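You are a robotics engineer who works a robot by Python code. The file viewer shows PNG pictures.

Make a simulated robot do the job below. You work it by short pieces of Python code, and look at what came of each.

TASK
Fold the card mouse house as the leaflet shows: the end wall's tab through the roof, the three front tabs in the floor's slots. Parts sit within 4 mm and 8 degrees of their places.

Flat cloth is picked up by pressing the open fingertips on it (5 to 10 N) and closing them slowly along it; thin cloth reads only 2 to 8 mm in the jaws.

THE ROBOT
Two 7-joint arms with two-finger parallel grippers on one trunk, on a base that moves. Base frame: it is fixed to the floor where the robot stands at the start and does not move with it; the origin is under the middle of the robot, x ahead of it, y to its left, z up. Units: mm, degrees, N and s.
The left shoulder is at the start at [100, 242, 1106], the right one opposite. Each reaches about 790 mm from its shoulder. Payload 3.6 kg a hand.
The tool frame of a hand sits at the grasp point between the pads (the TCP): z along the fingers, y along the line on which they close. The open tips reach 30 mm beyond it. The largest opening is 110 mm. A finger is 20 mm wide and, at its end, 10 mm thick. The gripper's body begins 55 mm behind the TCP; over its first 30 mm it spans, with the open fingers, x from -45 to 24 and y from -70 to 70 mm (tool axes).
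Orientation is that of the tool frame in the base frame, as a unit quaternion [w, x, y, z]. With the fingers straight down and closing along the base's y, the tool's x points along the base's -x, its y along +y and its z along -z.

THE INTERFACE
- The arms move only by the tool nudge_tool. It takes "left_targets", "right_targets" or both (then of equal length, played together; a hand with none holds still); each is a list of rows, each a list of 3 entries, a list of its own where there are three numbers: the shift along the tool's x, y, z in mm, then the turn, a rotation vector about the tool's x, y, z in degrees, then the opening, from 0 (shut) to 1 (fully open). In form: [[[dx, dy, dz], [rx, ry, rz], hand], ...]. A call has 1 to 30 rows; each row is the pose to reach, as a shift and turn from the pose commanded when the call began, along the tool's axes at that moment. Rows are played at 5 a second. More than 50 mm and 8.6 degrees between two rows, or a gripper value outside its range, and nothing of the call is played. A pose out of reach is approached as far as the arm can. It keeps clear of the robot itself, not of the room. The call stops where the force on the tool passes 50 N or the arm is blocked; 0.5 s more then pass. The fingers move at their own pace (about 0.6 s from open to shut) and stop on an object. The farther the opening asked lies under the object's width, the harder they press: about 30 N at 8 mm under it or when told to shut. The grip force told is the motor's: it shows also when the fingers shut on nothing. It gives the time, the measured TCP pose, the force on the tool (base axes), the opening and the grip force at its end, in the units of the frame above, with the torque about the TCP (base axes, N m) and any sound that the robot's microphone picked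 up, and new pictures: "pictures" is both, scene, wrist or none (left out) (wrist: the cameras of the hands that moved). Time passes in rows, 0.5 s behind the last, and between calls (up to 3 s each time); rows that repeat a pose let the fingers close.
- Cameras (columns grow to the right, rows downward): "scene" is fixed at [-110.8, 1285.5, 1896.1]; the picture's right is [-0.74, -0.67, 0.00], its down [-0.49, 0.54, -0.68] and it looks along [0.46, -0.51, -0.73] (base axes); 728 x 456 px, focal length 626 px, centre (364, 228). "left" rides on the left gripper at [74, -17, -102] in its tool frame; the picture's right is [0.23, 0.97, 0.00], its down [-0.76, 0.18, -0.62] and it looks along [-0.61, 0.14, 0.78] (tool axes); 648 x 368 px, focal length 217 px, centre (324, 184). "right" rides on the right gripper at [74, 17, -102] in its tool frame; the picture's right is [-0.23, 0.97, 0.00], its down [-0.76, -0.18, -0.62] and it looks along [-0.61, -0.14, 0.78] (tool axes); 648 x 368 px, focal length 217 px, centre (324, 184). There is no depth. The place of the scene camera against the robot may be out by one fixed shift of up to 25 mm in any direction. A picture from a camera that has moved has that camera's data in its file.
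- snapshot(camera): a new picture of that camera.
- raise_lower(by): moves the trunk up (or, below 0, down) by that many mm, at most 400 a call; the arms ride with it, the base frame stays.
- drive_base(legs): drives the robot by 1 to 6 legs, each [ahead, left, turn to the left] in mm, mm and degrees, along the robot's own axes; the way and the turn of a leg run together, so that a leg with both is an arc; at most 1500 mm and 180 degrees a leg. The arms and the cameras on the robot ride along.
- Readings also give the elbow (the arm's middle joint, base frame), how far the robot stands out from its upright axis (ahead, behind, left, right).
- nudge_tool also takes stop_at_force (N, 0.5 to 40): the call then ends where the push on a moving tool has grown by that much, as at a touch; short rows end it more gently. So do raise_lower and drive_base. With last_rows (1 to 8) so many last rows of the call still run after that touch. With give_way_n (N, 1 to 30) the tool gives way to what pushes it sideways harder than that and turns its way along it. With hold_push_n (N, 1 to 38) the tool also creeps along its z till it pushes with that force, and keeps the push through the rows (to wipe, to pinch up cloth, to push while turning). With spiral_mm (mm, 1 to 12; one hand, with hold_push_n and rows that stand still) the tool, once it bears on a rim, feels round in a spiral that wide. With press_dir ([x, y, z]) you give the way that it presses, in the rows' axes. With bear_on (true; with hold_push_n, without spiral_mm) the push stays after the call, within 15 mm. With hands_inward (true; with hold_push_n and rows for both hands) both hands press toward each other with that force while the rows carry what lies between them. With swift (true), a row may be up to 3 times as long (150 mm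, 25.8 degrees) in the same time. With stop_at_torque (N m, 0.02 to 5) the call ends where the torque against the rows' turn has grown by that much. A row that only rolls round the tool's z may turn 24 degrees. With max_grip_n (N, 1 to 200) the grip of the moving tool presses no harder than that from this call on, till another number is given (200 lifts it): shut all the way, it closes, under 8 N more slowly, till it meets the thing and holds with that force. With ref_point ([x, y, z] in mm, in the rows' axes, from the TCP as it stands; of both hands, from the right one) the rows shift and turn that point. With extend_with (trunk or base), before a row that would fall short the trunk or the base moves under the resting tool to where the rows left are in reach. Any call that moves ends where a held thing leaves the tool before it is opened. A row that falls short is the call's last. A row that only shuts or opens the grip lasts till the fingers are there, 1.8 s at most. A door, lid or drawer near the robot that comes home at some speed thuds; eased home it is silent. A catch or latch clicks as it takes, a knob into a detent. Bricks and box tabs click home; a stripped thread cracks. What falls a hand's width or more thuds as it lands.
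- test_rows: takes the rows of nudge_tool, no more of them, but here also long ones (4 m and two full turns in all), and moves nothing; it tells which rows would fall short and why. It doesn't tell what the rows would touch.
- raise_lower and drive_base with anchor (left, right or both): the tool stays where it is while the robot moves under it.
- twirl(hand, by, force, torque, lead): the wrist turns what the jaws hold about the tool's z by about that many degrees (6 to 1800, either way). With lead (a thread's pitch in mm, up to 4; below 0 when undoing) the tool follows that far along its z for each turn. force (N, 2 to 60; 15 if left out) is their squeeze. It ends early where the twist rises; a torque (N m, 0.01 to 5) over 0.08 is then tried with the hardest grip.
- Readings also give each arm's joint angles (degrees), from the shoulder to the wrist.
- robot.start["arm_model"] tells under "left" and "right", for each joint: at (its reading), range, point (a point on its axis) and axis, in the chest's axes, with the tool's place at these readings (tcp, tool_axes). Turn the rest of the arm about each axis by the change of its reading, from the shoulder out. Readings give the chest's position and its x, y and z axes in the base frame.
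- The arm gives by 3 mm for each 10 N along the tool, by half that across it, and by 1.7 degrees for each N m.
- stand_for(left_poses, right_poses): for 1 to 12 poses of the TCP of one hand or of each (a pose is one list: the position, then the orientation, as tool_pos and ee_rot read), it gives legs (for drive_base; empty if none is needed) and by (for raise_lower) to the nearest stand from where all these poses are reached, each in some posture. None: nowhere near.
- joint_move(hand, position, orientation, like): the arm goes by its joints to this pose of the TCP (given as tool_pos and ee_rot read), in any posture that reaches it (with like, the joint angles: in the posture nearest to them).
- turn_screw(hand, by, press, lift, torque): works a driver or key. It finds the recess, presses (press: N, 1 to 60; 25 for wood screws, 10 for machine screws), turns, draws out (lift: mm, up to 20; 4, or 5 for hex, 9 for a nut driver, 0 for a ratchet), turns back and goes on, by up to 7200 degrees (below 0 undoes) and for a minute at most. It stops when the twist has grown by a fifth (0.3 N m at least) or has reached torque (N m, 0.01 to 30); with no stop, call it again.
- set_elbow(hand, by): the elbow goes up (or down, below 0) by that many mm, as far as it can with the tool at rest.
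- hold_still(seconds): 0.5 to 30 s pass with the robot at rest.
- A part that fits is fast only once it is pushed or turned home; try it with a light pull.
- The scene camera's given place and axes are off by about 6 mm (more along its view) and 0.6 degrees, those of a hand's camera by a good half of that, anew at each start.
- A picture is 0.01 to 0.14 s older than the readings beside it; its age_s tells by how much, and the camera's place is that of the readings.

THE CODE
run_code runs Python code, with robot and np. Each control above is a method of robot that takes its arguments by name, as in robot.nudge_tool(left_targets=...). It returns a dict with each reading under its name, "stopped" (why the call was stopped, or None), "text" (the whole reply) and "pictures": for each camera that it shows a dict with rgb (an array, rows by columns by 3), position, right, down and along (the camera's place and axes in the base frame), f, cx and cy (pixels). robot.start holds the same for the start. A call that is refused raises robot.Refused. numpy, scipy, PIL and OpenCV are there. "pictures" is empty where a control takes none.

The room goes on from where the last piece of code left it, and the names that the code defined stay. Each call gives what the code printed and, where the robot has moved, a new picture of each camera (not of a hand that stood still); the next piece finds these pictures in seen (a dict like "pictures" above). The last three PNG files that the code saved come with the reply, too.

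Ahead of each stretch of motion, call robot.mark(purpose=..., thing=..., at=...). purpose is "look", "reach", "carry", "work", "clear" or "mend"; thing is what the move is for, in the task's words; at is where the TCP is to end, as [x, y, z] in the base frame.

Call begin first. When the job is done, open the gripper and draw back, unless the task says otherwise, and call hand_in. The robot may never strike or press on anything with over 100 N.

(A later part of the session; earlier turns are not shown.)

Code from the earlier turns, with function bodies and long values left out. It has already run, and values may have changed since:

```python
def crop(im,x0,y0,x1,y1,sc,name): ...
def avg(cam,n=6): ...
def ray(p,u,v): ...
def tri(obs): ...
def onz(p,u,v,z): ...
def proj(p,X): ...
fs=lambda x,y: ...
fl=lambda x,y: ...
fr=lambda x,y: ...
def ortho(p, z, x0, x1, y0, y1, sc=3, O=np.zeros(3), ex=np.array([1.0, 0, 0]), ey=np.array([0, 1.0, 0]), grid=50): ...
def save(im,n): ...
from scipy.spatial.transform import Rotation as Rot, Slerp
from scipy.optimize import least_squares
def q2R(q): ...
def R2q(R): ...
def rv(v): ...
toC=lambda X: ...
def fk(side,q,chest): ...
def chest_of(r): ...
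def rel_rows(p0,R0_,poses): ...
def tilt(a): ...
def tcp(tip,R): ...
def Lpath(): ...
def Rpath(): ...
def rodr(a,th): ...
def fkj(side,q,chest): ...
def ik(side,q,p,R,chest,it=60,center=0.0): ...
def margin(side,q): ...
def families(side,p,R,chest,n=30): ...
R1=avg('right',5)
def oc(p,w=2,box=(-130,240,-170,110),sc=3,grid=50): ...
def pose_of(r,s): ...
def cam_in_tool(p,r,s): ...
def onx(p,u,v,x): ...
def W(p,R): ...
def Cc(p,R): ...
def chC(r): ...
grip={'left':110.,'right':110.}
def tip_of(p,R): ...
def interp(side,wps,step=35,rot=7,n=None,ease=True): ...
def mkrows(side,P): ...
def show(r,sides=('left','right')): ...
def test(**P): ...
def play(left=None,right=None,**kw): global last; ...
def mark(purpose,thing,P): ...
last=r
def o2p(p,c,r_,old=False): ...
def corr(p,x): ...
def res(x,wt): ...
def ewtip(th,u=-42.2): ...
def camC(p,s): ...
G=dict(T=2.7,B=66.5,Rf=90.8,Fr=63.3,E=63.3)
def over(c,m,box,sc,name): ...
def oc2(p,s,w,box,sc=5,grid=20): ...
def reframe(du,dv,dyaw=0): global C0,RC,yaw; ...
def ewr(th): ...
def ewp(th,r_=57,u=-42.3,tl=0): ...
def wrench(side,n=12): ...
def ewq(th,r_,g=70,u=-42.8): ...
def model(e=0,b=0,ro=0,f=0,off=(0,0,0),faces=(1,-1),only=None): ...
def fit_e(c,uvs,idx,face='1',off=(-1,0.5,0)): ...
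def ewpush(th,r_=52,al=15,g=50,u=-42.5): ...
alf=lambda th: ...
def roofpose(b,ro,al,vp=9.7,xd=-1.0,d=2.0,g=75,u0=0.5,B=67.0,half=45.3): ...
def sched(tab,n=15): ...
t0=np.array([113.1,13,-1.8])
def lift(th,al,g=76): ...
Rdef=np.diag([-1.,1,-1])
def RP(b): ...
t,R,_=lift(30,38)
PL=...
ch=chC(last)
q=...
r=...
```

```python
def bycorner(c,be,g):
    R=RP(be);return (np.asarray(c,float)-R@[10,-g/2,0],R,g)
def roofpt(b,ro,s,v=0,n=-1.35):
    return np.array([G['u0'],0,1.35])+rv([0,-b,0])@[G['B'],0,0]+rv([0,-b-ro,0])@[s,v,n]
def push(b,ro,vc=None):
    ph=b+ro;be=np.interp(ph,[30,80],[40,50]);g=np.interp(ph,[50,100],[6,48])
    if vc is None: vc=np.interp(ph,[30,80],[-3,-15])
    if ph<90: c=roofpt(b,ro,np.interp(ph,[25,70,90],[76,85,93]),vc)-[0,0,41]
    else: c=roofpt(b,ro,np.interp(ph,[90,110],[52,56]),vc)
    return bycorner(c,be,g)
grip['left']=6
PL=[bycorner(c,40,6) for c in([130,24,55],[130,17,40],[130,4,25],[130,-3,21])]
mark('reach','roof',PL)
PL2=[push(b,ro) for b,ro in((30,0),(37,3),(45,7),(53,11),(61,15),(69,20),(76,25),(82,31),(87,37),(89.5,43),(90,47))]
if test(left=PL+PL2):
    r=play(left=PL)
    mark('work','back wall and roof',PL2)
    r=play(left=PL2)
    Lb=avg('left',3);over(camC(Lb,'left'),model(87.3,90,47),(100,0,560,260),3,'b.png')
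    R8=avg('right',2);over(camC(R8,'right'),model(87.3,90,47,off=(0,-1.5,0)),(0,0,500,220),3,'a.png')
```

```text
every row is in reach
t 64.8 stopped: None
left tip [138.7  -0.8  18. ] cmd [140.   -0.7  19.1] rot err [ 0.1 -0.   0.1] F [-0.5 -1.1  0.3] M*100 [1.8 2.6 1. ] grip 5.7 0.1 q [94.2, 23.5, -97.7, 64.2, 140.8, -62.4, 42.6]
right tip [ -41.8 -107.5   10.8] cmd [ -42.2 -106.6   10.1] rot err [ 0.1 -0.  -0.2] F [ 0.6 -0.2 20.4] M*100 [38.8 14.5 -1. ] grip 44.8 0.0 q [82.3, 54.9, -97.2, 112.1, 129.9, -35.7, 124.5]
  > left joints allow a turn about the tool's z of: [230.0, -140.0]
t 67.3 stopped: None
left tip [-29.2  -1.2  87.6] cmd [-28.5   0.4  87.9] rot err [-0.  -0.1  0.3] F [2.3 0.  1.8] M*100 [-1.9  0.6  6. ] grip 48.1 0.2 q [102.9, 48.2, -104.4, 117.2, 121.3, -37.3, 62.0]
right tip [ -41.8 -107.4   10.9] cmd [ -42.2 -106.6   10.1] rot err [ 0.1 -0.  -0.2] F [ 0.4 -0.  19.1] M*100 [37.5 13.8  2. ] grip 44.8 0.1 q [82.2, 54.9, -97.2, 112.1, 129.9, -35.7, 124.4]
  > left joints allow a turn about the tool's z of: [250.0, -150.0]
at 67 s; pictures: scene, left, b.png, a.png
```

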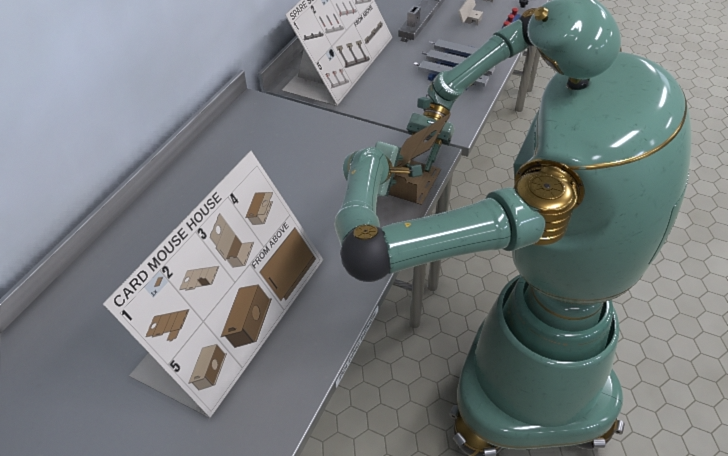

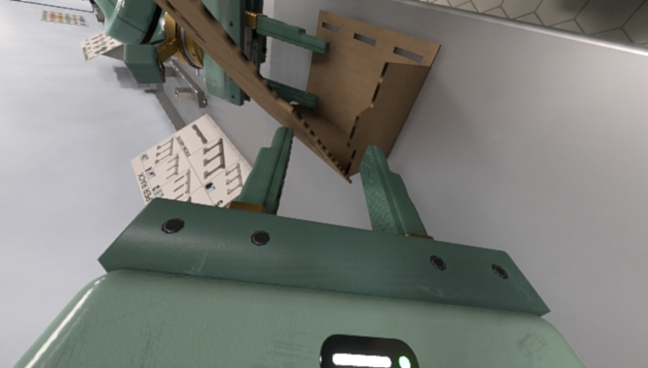

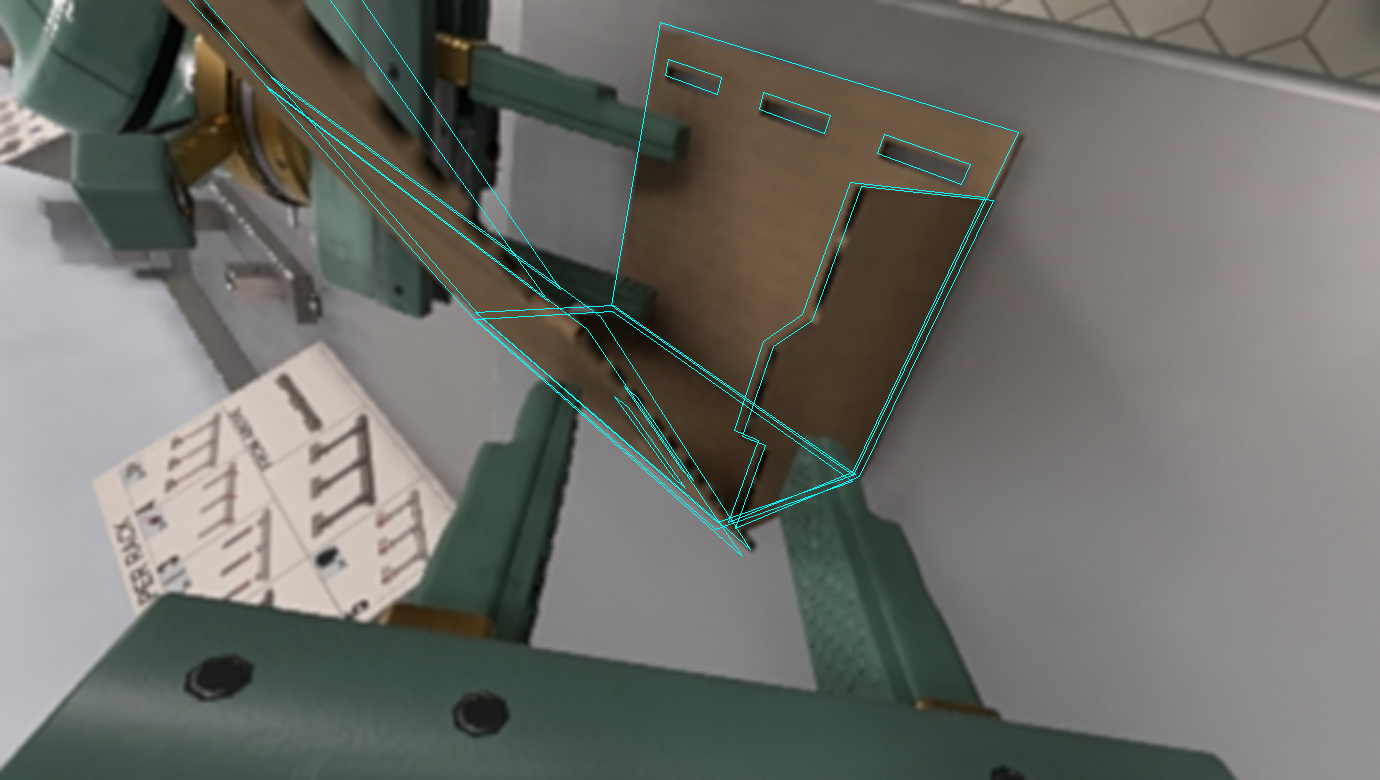

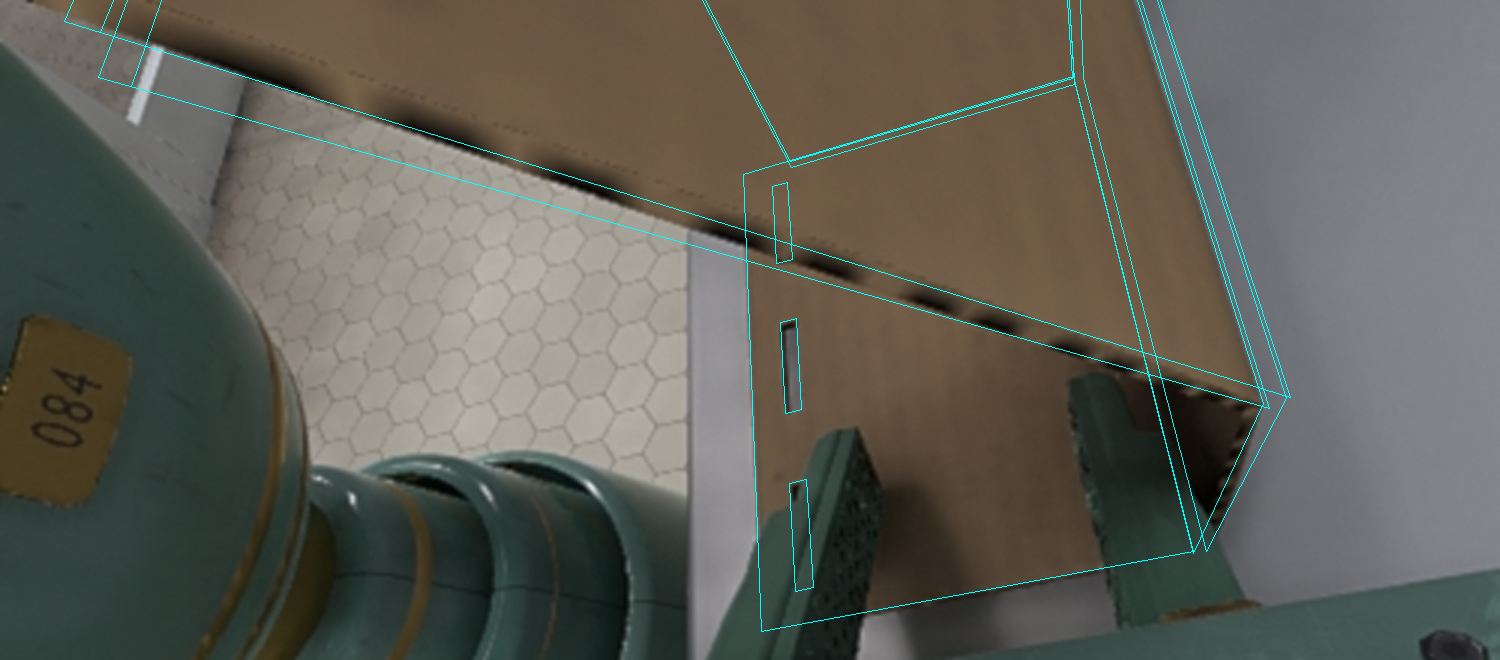

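```python
def push2(b,ph,vc,s=54.4): return bycorner(roofpt(b,ph-b,s,vc),50,48)
PL=[push2(*a) for a in((91.5,139,-15),(90.7,145,-16),(90,151,-19),(89.6,156,-22),(89.5,158,-23))]
mark('work','roof',PL)
r=play(left=PL)
Lb=avg('left',5);over(camC(Lb,'left'),model(87.3,89.5,68.5),(260,0,470,230),5,'b.png');crop(Lb['rgb'],260,0,470,230,5,'c.png')
R8=avg('right',3);over(camC(R8,'right'),model(87.3,89.5,68.5,off=(0,-1.5,0)),(0,0,500,220),3,'a.png')
```

```text
t 68.6 stopped: None
left tip [-39.   -8.1  70.3] cmd [-37.9  -7.6  70.4] rot err [-0.   0.   0.2] F [1.2 0.6 1.4] M*100 [-1.5 -1.6  3. ] grip 48.2 0.2 q [101.1, 47.1, -106.1, 118.1, 116.3, -34.0, 63.6]
right tip [ -41.8 -107.5   10.8] cmd [ -42.2 -106.6   10.1] rot err [ 0.1 -0.  -0.2] F [ 1.3 -0.2 20. ] M*100 [41.4 12.6  2. ] grip 44.8 0.1 q [82.2, 54.8, -97.2, 112.1, 129.9, -35.7, 124.4]
  > left joints allow a turn about the tool's z of: [250.0, -150.0]
at 69 s; pictures: scene, left, b.png, c.png, a.png
```

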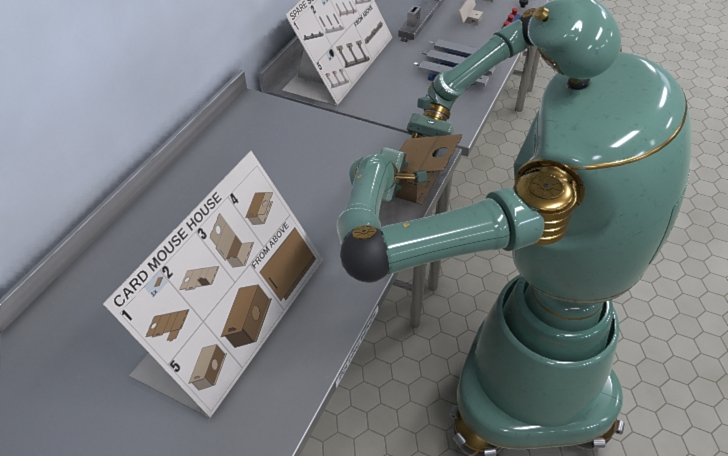

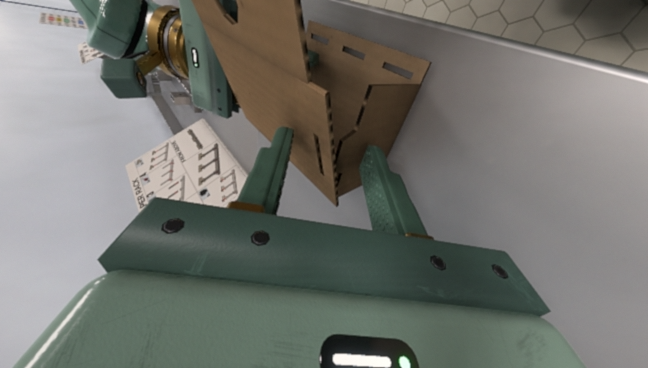

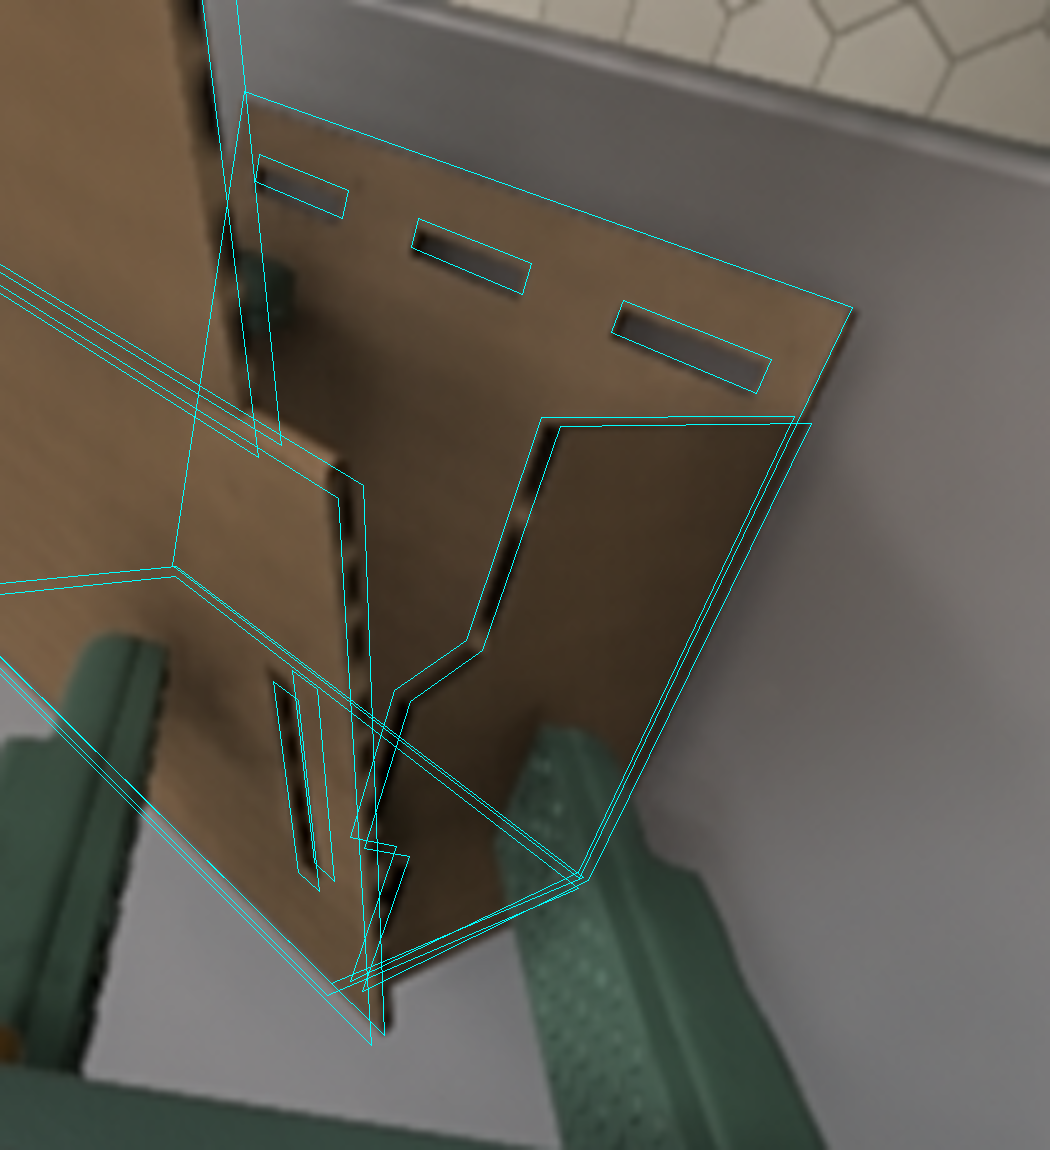

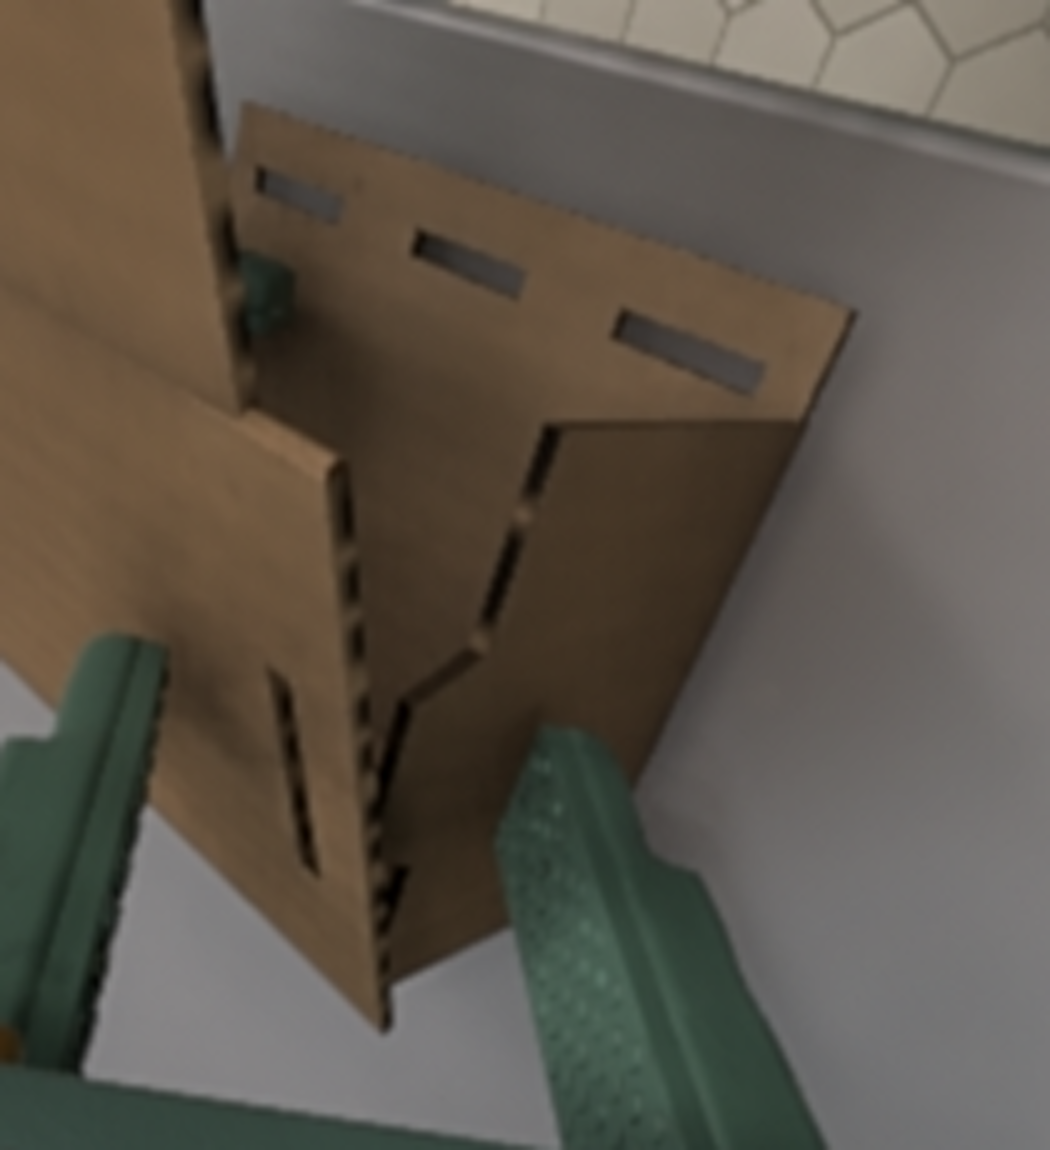

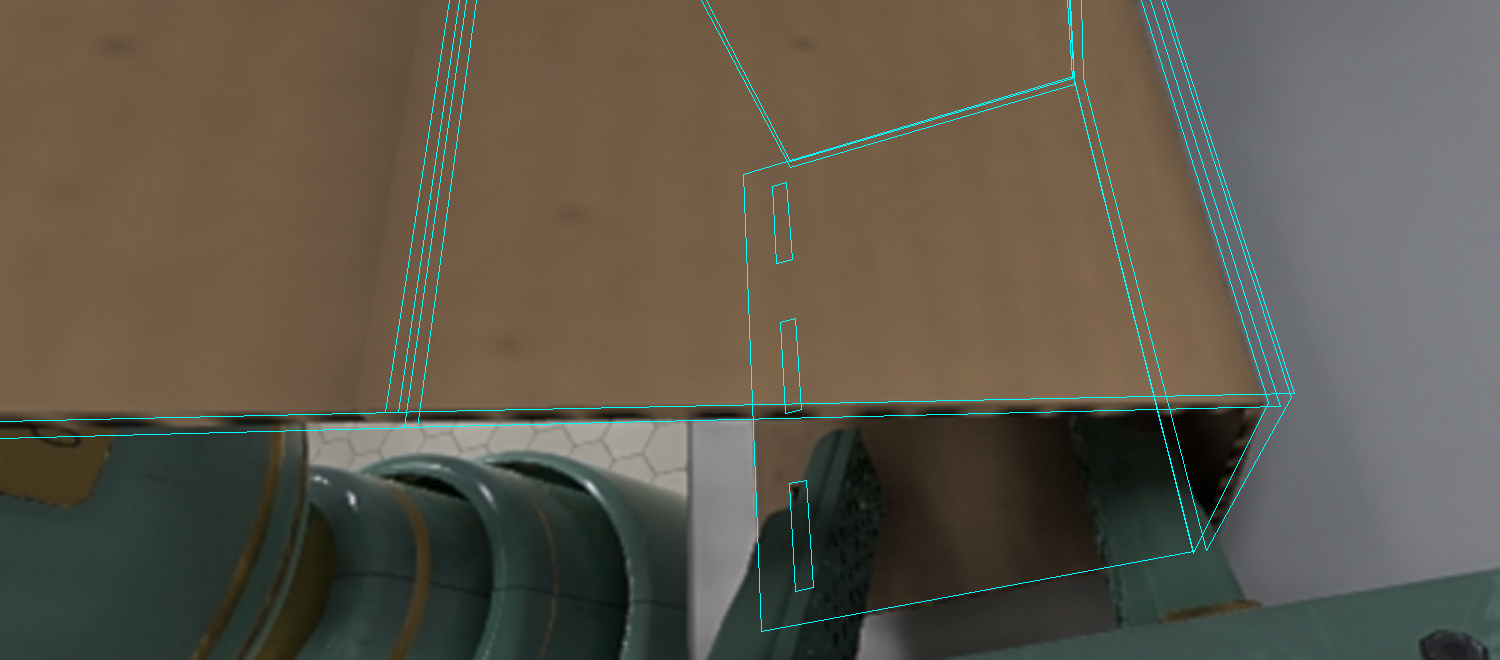

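```python
def fitm(c,obs,x0,free,box0,sc):
    keys=['e','b','ro','f','du','dv','dy','dw']
    def mk(x):
        d=dict(x0);d.update(zip(free,x));m=model(d['e'],d['b'],d['ro'],d['f'],(d['du'],d['dv'],d['dy']))
        return d,{k:v+[0,0,d['dw']] for k,v in m.items()}
    def res(x):
        d,m=mk(x);X=[m[k].mean(0) if i is None else m[k][i] for k,i,_ in obs]
        return np.r_[(proj(c,np.array(X))-(np.array([o[2] for o in obs])/sc+box0)).ravel(),d['dw']/2]
    o=least_squares(res,[x0[k] for k in free]);d,m=mk(o.x);print({k:round(float(v),1) for k,v in d.items()},o.fun);return d,m
obs=[('floor',1,(853,312)),('floor',2,(245,101)),('s0',None,(690,353)),('s1',None,(468,265)),('s2',None,(300,196)),
('end-1',6,(563,428)),('end-1',5,(488,652)),('end-1',4,(412,705)),('roof-1',1,(329,471)),('roof1',1,(349,460)),('roof-1',0,(382,1034)),('slot-1',2,(268,668)),('slot-1',0,(322,880))]
x0=dict(e=87,b=92,ro=65,f=0,du=0,dv=0,dy=0,dw=0)
d,m=fitm(camC(Lb,'left'),obs,x0,['e','b','ro','du','dv','dy','dw'],(260,0),5)
over(camC(Lb,'left'),m,(260,0,470,230),5,'b.png')
p,R=Cc(*pose_of(last,'left'));print(p+R@[10,-24,30],p+R@[10,24,30])
over(camC(R8,'right'),model(87,d['b'],d['ro'],off=(0,-1.5,0)),(330,100,450,210),8,'a.png')
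```

```text
{'e': 87.4, 'b': 92.7, 'ro': 63.4, 'f': 0.0, 'du': 0.3, 'dv': 1.3, 'dy': 0.6, 'dw': -0.1} [-0.  -0.3 -0.2  0.2 -0.4 -0.7  0.2 -0.6 -0.1 -0.2 -0.2  0.4 -0.6  0.4  0.3  0.1 -0.6  0.5  0.4 -0.1  0.3  0.2  0.4 -0.5  0.7 -0.  -0. ]
[-48.9 -23.5  88.7] [-49.    7.3  51.9]
at 69 s; pictures: b.png, a.png
```

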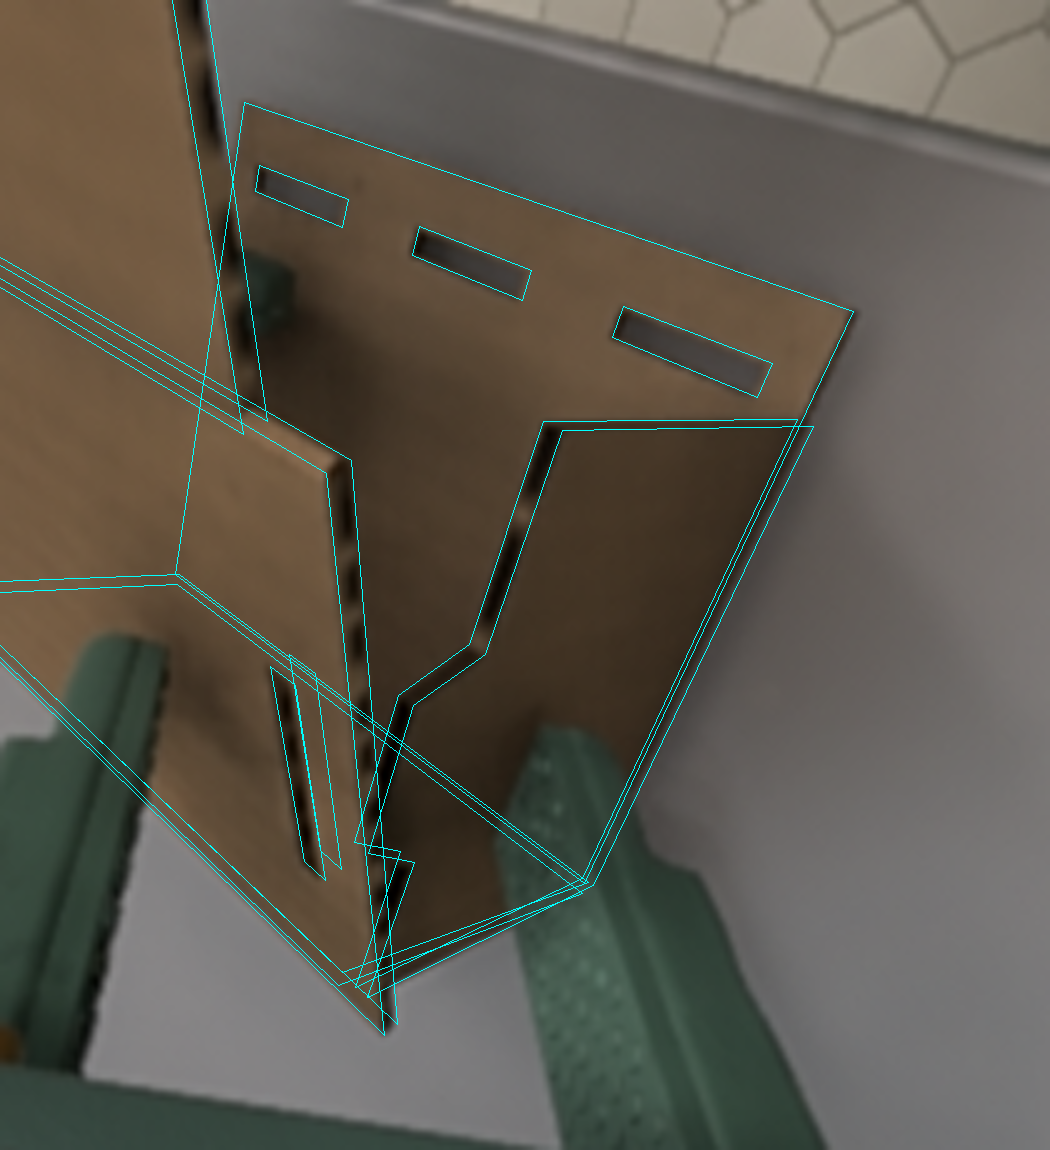

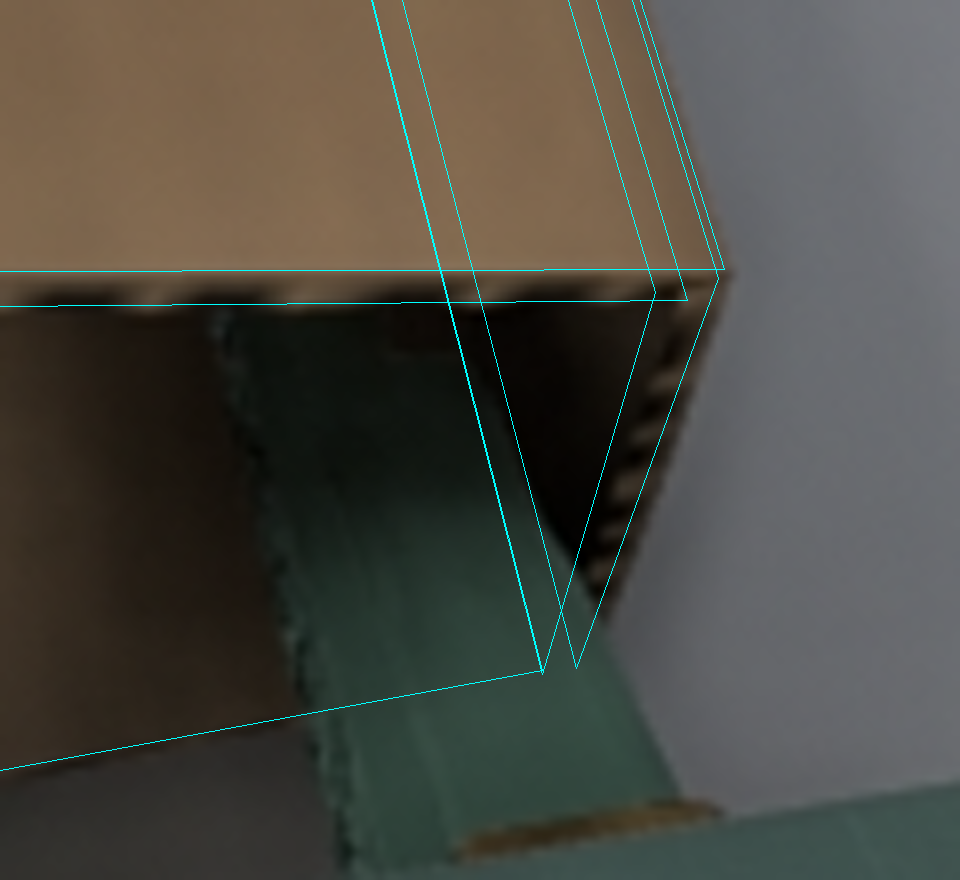

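```python
cc=roofpt(89.5,68.5,54.4,-23);print(cc)
PL=[bycorner(cc+d_,50,48) for d_ in([0.3,-2.8,0],[3.4,-3,0],[3.5,-5.2,-1])]
r=play(left=PL);cc=cc+[3.5,-5.2,-1]
Lb=avg('left',5);over(camC(Lb,'left'),model(90,90,67,off=(.3,1.3,.6)),(260,0,470,230),5,'b.png');crop(Lb['rgb'],260,0,470,230,5,'c.png')
R8=avg('right',3);over(camC(R8,'right'),model(90,90,67,off=(0,-1.5,0)),(330,100,450,210),6,'a.png')
```

```text
[-47.9 -23.   88.8]
t 69.5 stopped: None
left tip [-33.7 -13.2  69. ] cmd [-34.4 -12.8  69.4] rot err [ 0.1 -0.1  0.2] F [1.2 1.1 2.5] M*100 [-1.9  0.6  3. ] grip 48.3 1.2 q [101.0, 45.8, -105.9, 117.1, 116.2, -34.0, 63.9]
right tip [ -41.9 -107.3   10.8] cmd [ -42.2 -106.6   10.1] rot err [ 0.1 -0.  -0.2] F [ 1.4 -0.1 19.5] M*100 [40.7 13.9 -2. ] grip 44.8 0.0 q [82.2, 54.9, -97.2, 112.1, 129.9, -35.7, 124.4]
  > left joints allow a turn about the tool's z of: [250.0, -150.0]
at 70 s; pictures: scene, left, b.png, c.png, a.png
```

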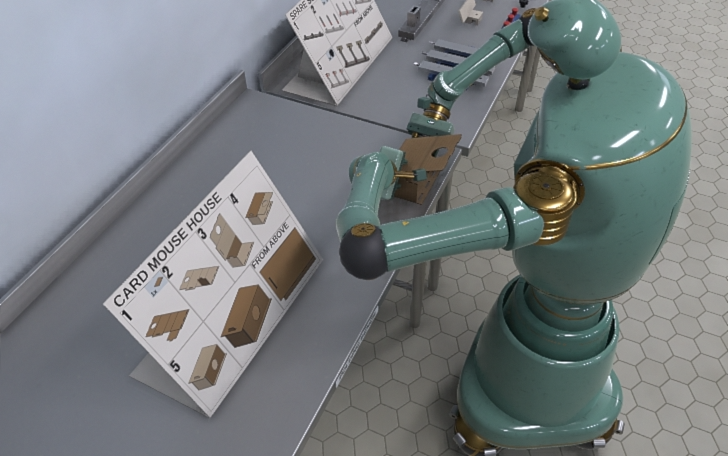

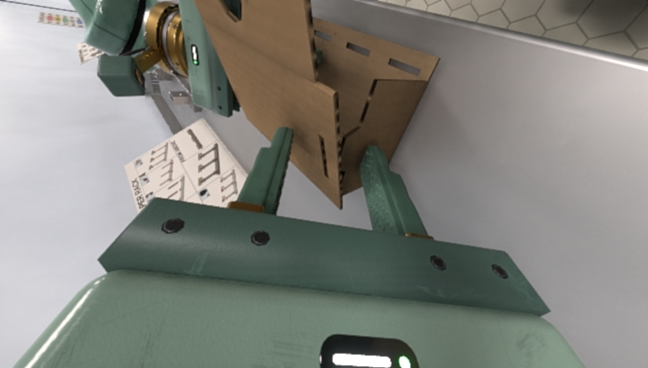

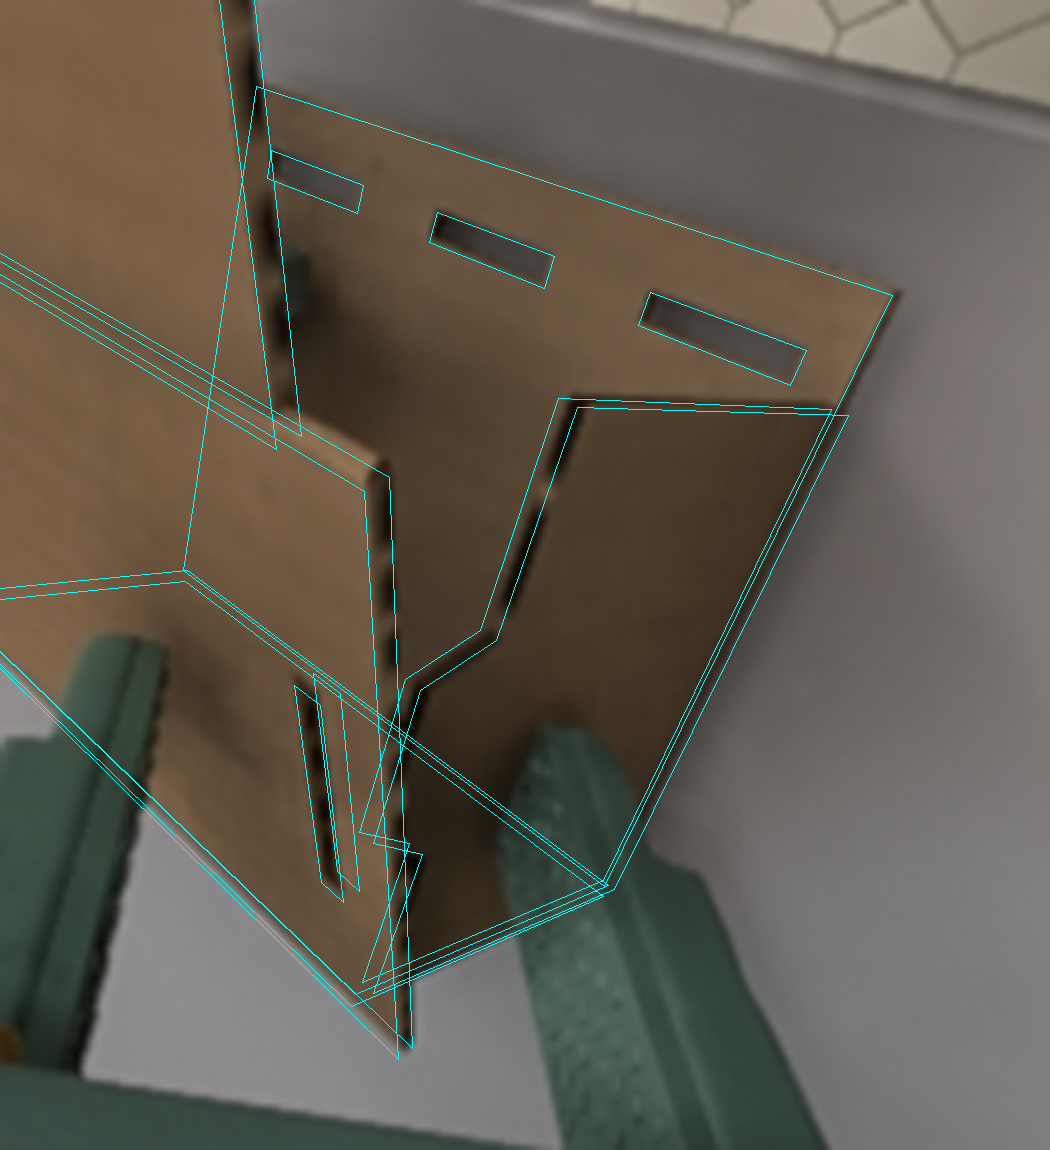

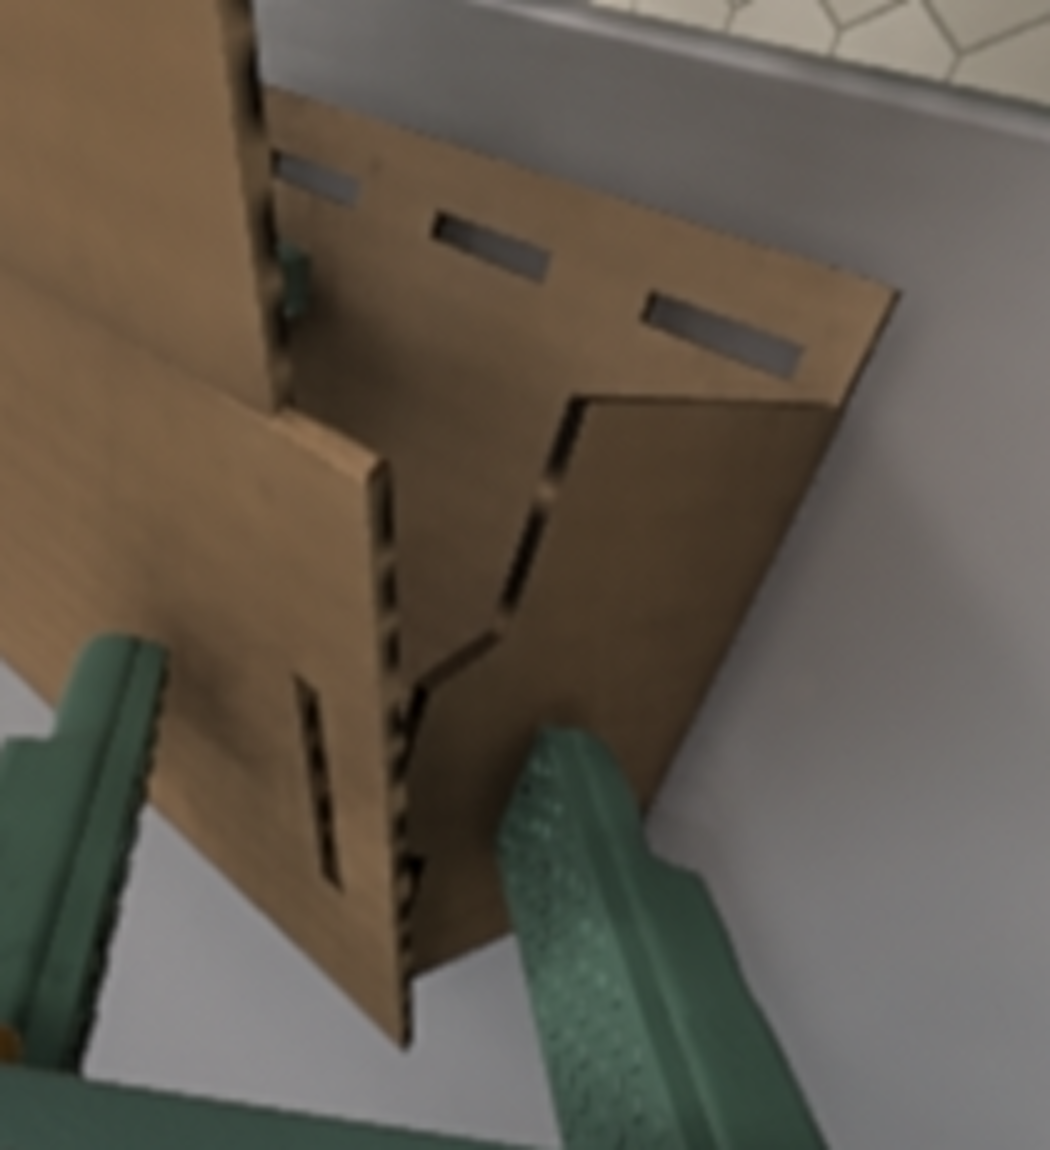

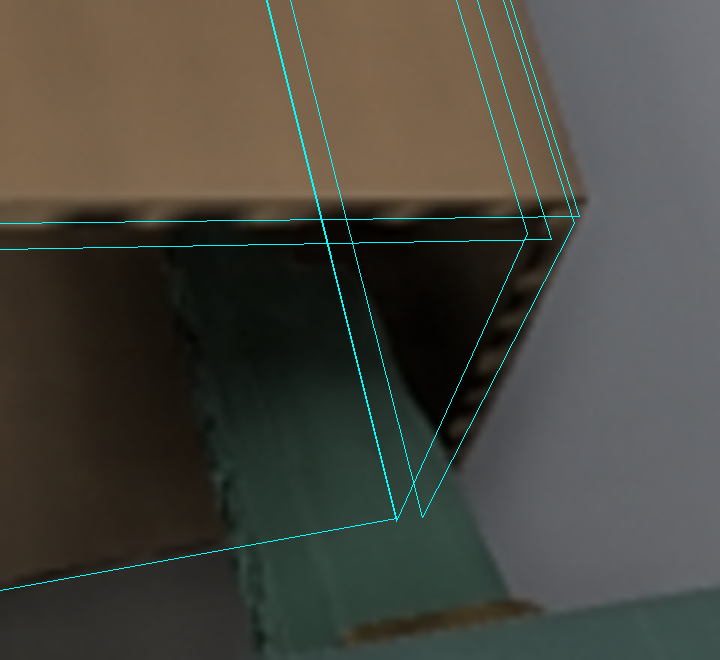

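```python
obs=[('floor',1,(896,290)),('s0',None,(725,335)),('s1',None,(493,248)),
('end-1',6,(589,403)),('end-1',5,(508,638)),('end-1',4,(432,690)),('roof-1',1,(368,474)),('roof1',1,(388,461)),('roof-1',0,(403,1052)),('slot-1',2,(294,674)),('slot-1',0,(345,892))]
d,m=fitm(camC(Lb,'left'),obs,dict(x0,dy=.6),['e','b','ro','du','dv','dw'],(260,0),5)
p,R=Cc(*pose_of(last,'left'));print(p+R@[10,-24,30],p+R@[10,24,30])
```

```text
{'e': 89.2, 'b': 91.0, 'ro': 65.4, 'f': 0.0, 'du': -0.4, 'dv': 1.5, 'dy': 0.6, 'dw': -0.3} [ 0.3  0.1 -0.6 -0.4 -0.2 -0.6  0.1  0.3 -0.3  0.2 -0.1  0.1 -0.7  0.2  0.5 -0.1  0.1 -0.2  0.4 -0.   0.4  0.2 -0.1]
[-43.7 -28.7  87.3] [-43.7   2.2  50.6]
at 70 s; pictures: none, as the robot has not moved
```

```python
vc=cc[1]-0.5
PL=[push2(90.3,180-g_,vc,49.5) for g_ in(21,18,15,12,9,6,4)]
mark('work','roof',PL)
r=play(left=PL,stop_at_force=4)
Lb=avg('left',5);over(camC(Lb,'left'),model(90,90,86,off=(0,1.3,.6)),(260,0,490,250),4.5,'b.png');crop(Lb['rgb'],260,0,490,250,4.5,'c.png')
```

```text
t 71.2 stopped: None
left tip [-39.7 -13.3  53.9] cmd [-38.1 -13.3  53.6] rot err [ 0.  -0.   0.2] F [ 0.5 -1.   2. ] M*100 [-8.2  0.4  3. ] grip 48.3 0.9 q [99.0, 45.6, -106.7, 116.9, 113.7, -32.2, 63.3]
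right tip [ -41.9 -107.4   10.8] cmd [ -42.2 -106.6   10.1] rot err [ 0.1 -0.  -0.2] F [ 0.8  0.1 19.9] M*100 [39.1 15.4  2. ] grip 44.8 0.0 q [82.2, 54.8, -97.2, 112.1, 129.9, -35.7, 124.4]
  > left joints allow a turn about the tool's z of: [250.0, -160.0]
at 71 s; pictures: scene, left, b.png, c.png
```

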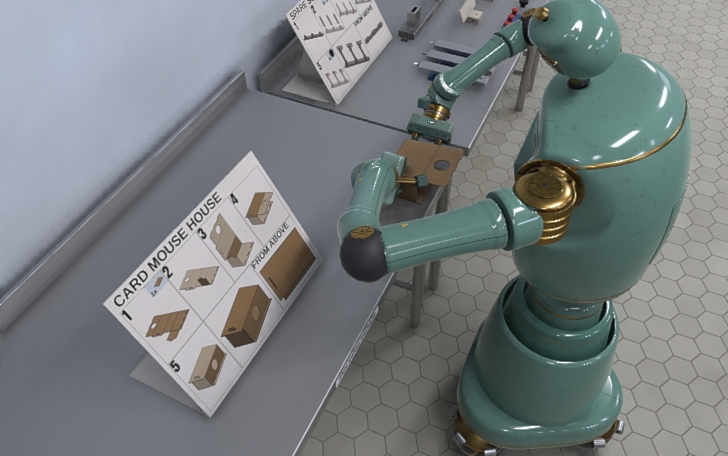

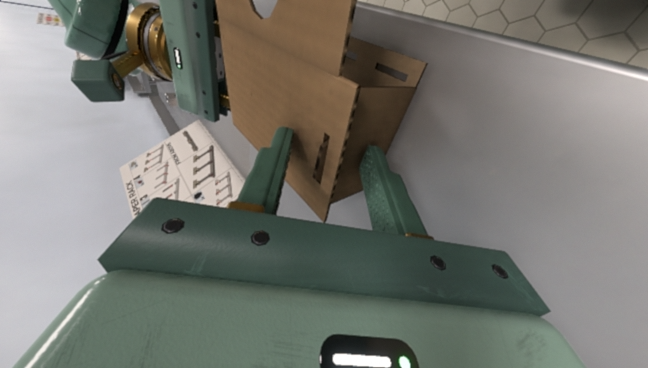

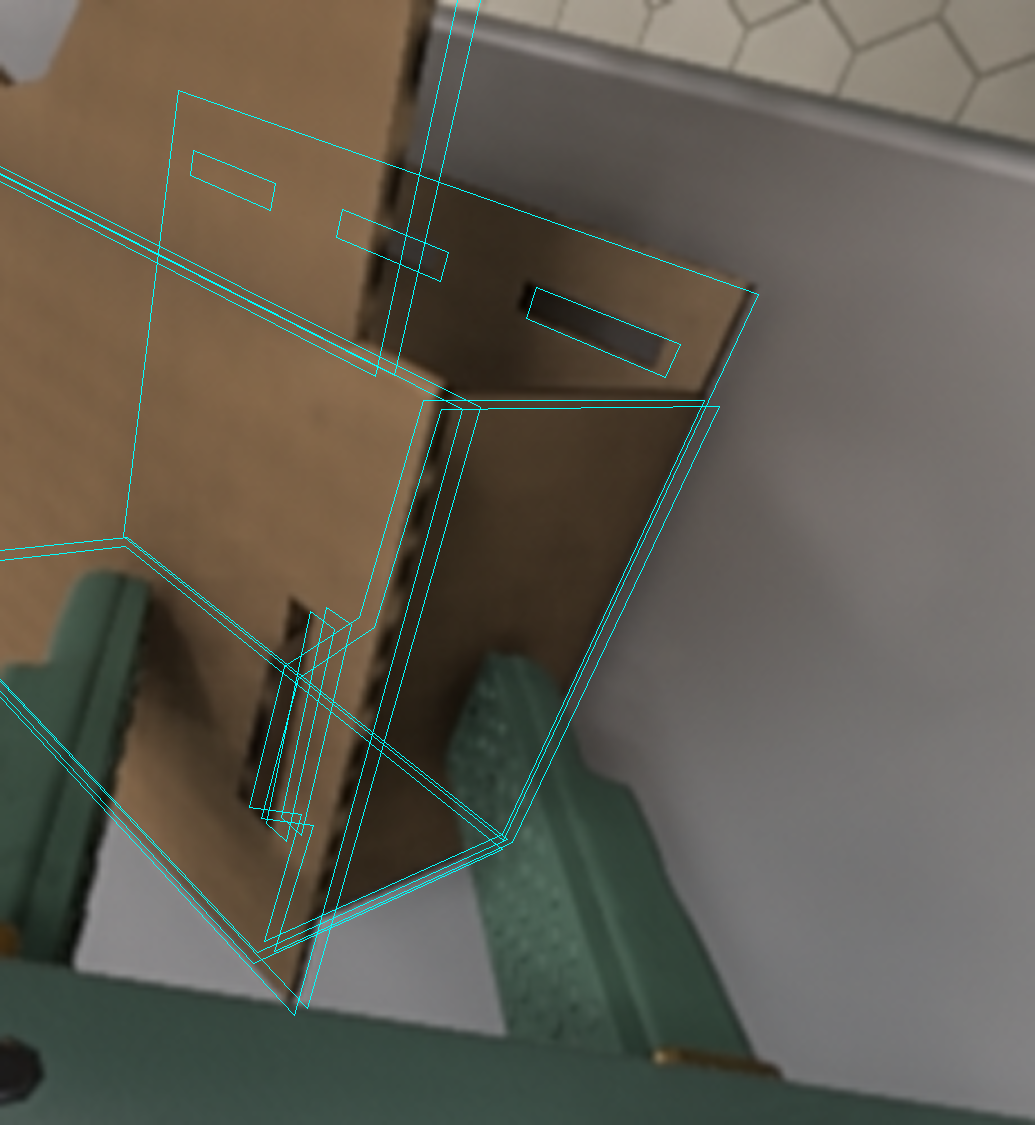

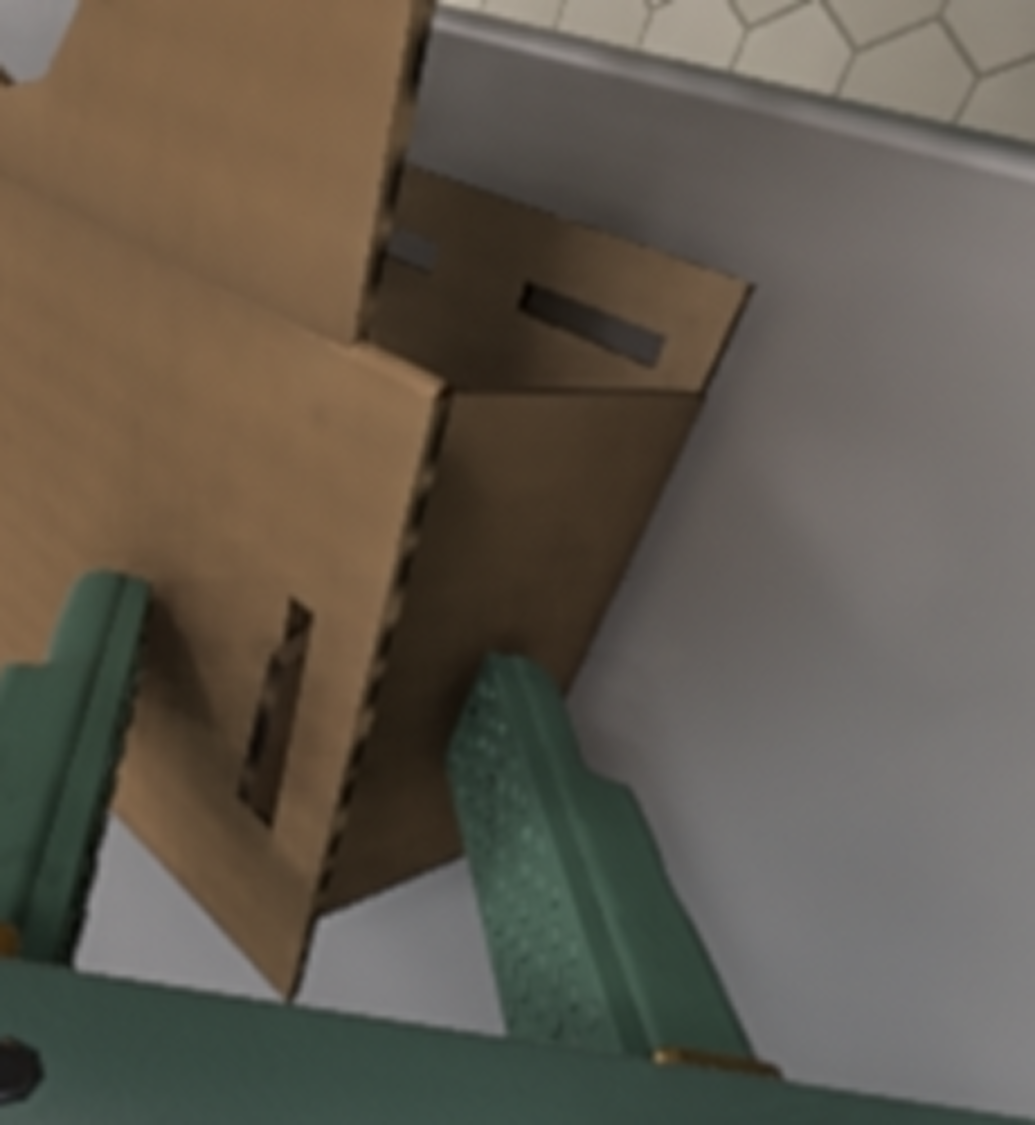

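```python
PL=[push2(90.0,180-g_,vc,49.5) for g_ in(2.5,1,-0.5,-2,-3,-4)]
mark('work','roof',PL)
r=play(left=PL,stop_at_force=6);print(r['text'][-400:])
Lb=avg('left',5);over(camC(Lb,'left'),model(90,90,90,off=(0,1.3,.6)),(260,0,490,250),4.5,'b.png');crop(Lb['rgb'],260,0,490,250,4.5,'c.png')
```

```text
t 72.8 stopped: None
left tip [-38.8 -14.5  46.9] cmd [-38.  -13.3  46.7] rot err [-0.2 -0.1  0.1] F [-1.6 -1.2  6.4] M*100 [-23.   -3.5  -6. ] grip 48.9 2.6 q [97.8, 45.5, -106.4, 116.3, 113.8, -31.8, 62.0]
right tip [ -42.1 -107.5   10.8] cmd [ -42.2 -106.6   10.1] rot err [ 0.1 -0.  -0.2] F [ 1.1  0.5 19.6] M*100 [39.3 19.5  2. ] grip 44.8 0.1 q [82.2, 54.8, -97.2, 112.1, 129.9, -35.7, 124.4]
  > left joints allow a turn about the tool's z of: [250.0, -160.0]
  > heard: click
2.1, 129.9, -35.7, 124.4]
right_elbow: [558.8, -117.5, 1031.0]
left joints allow a turn about the tool's z of: [250.0, -160.0]
trunk travel left (down, up): [-223.0, 540.0]
robot x, y, heading: [146.5, 261.6, 16.2]
stands out: [501.0, 275.0, 514.0, 547.0]
chest position: [223.3, 285.6, 1109.1]
chest axes: [[0.9355, 0.2731, -0.2243], [-0.2803, 0.9599, -0.0002], [0.2153, 0.063, 0.9745]]
heard: click
at 73 s; pictures: scene, left, b.png, c.png
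```

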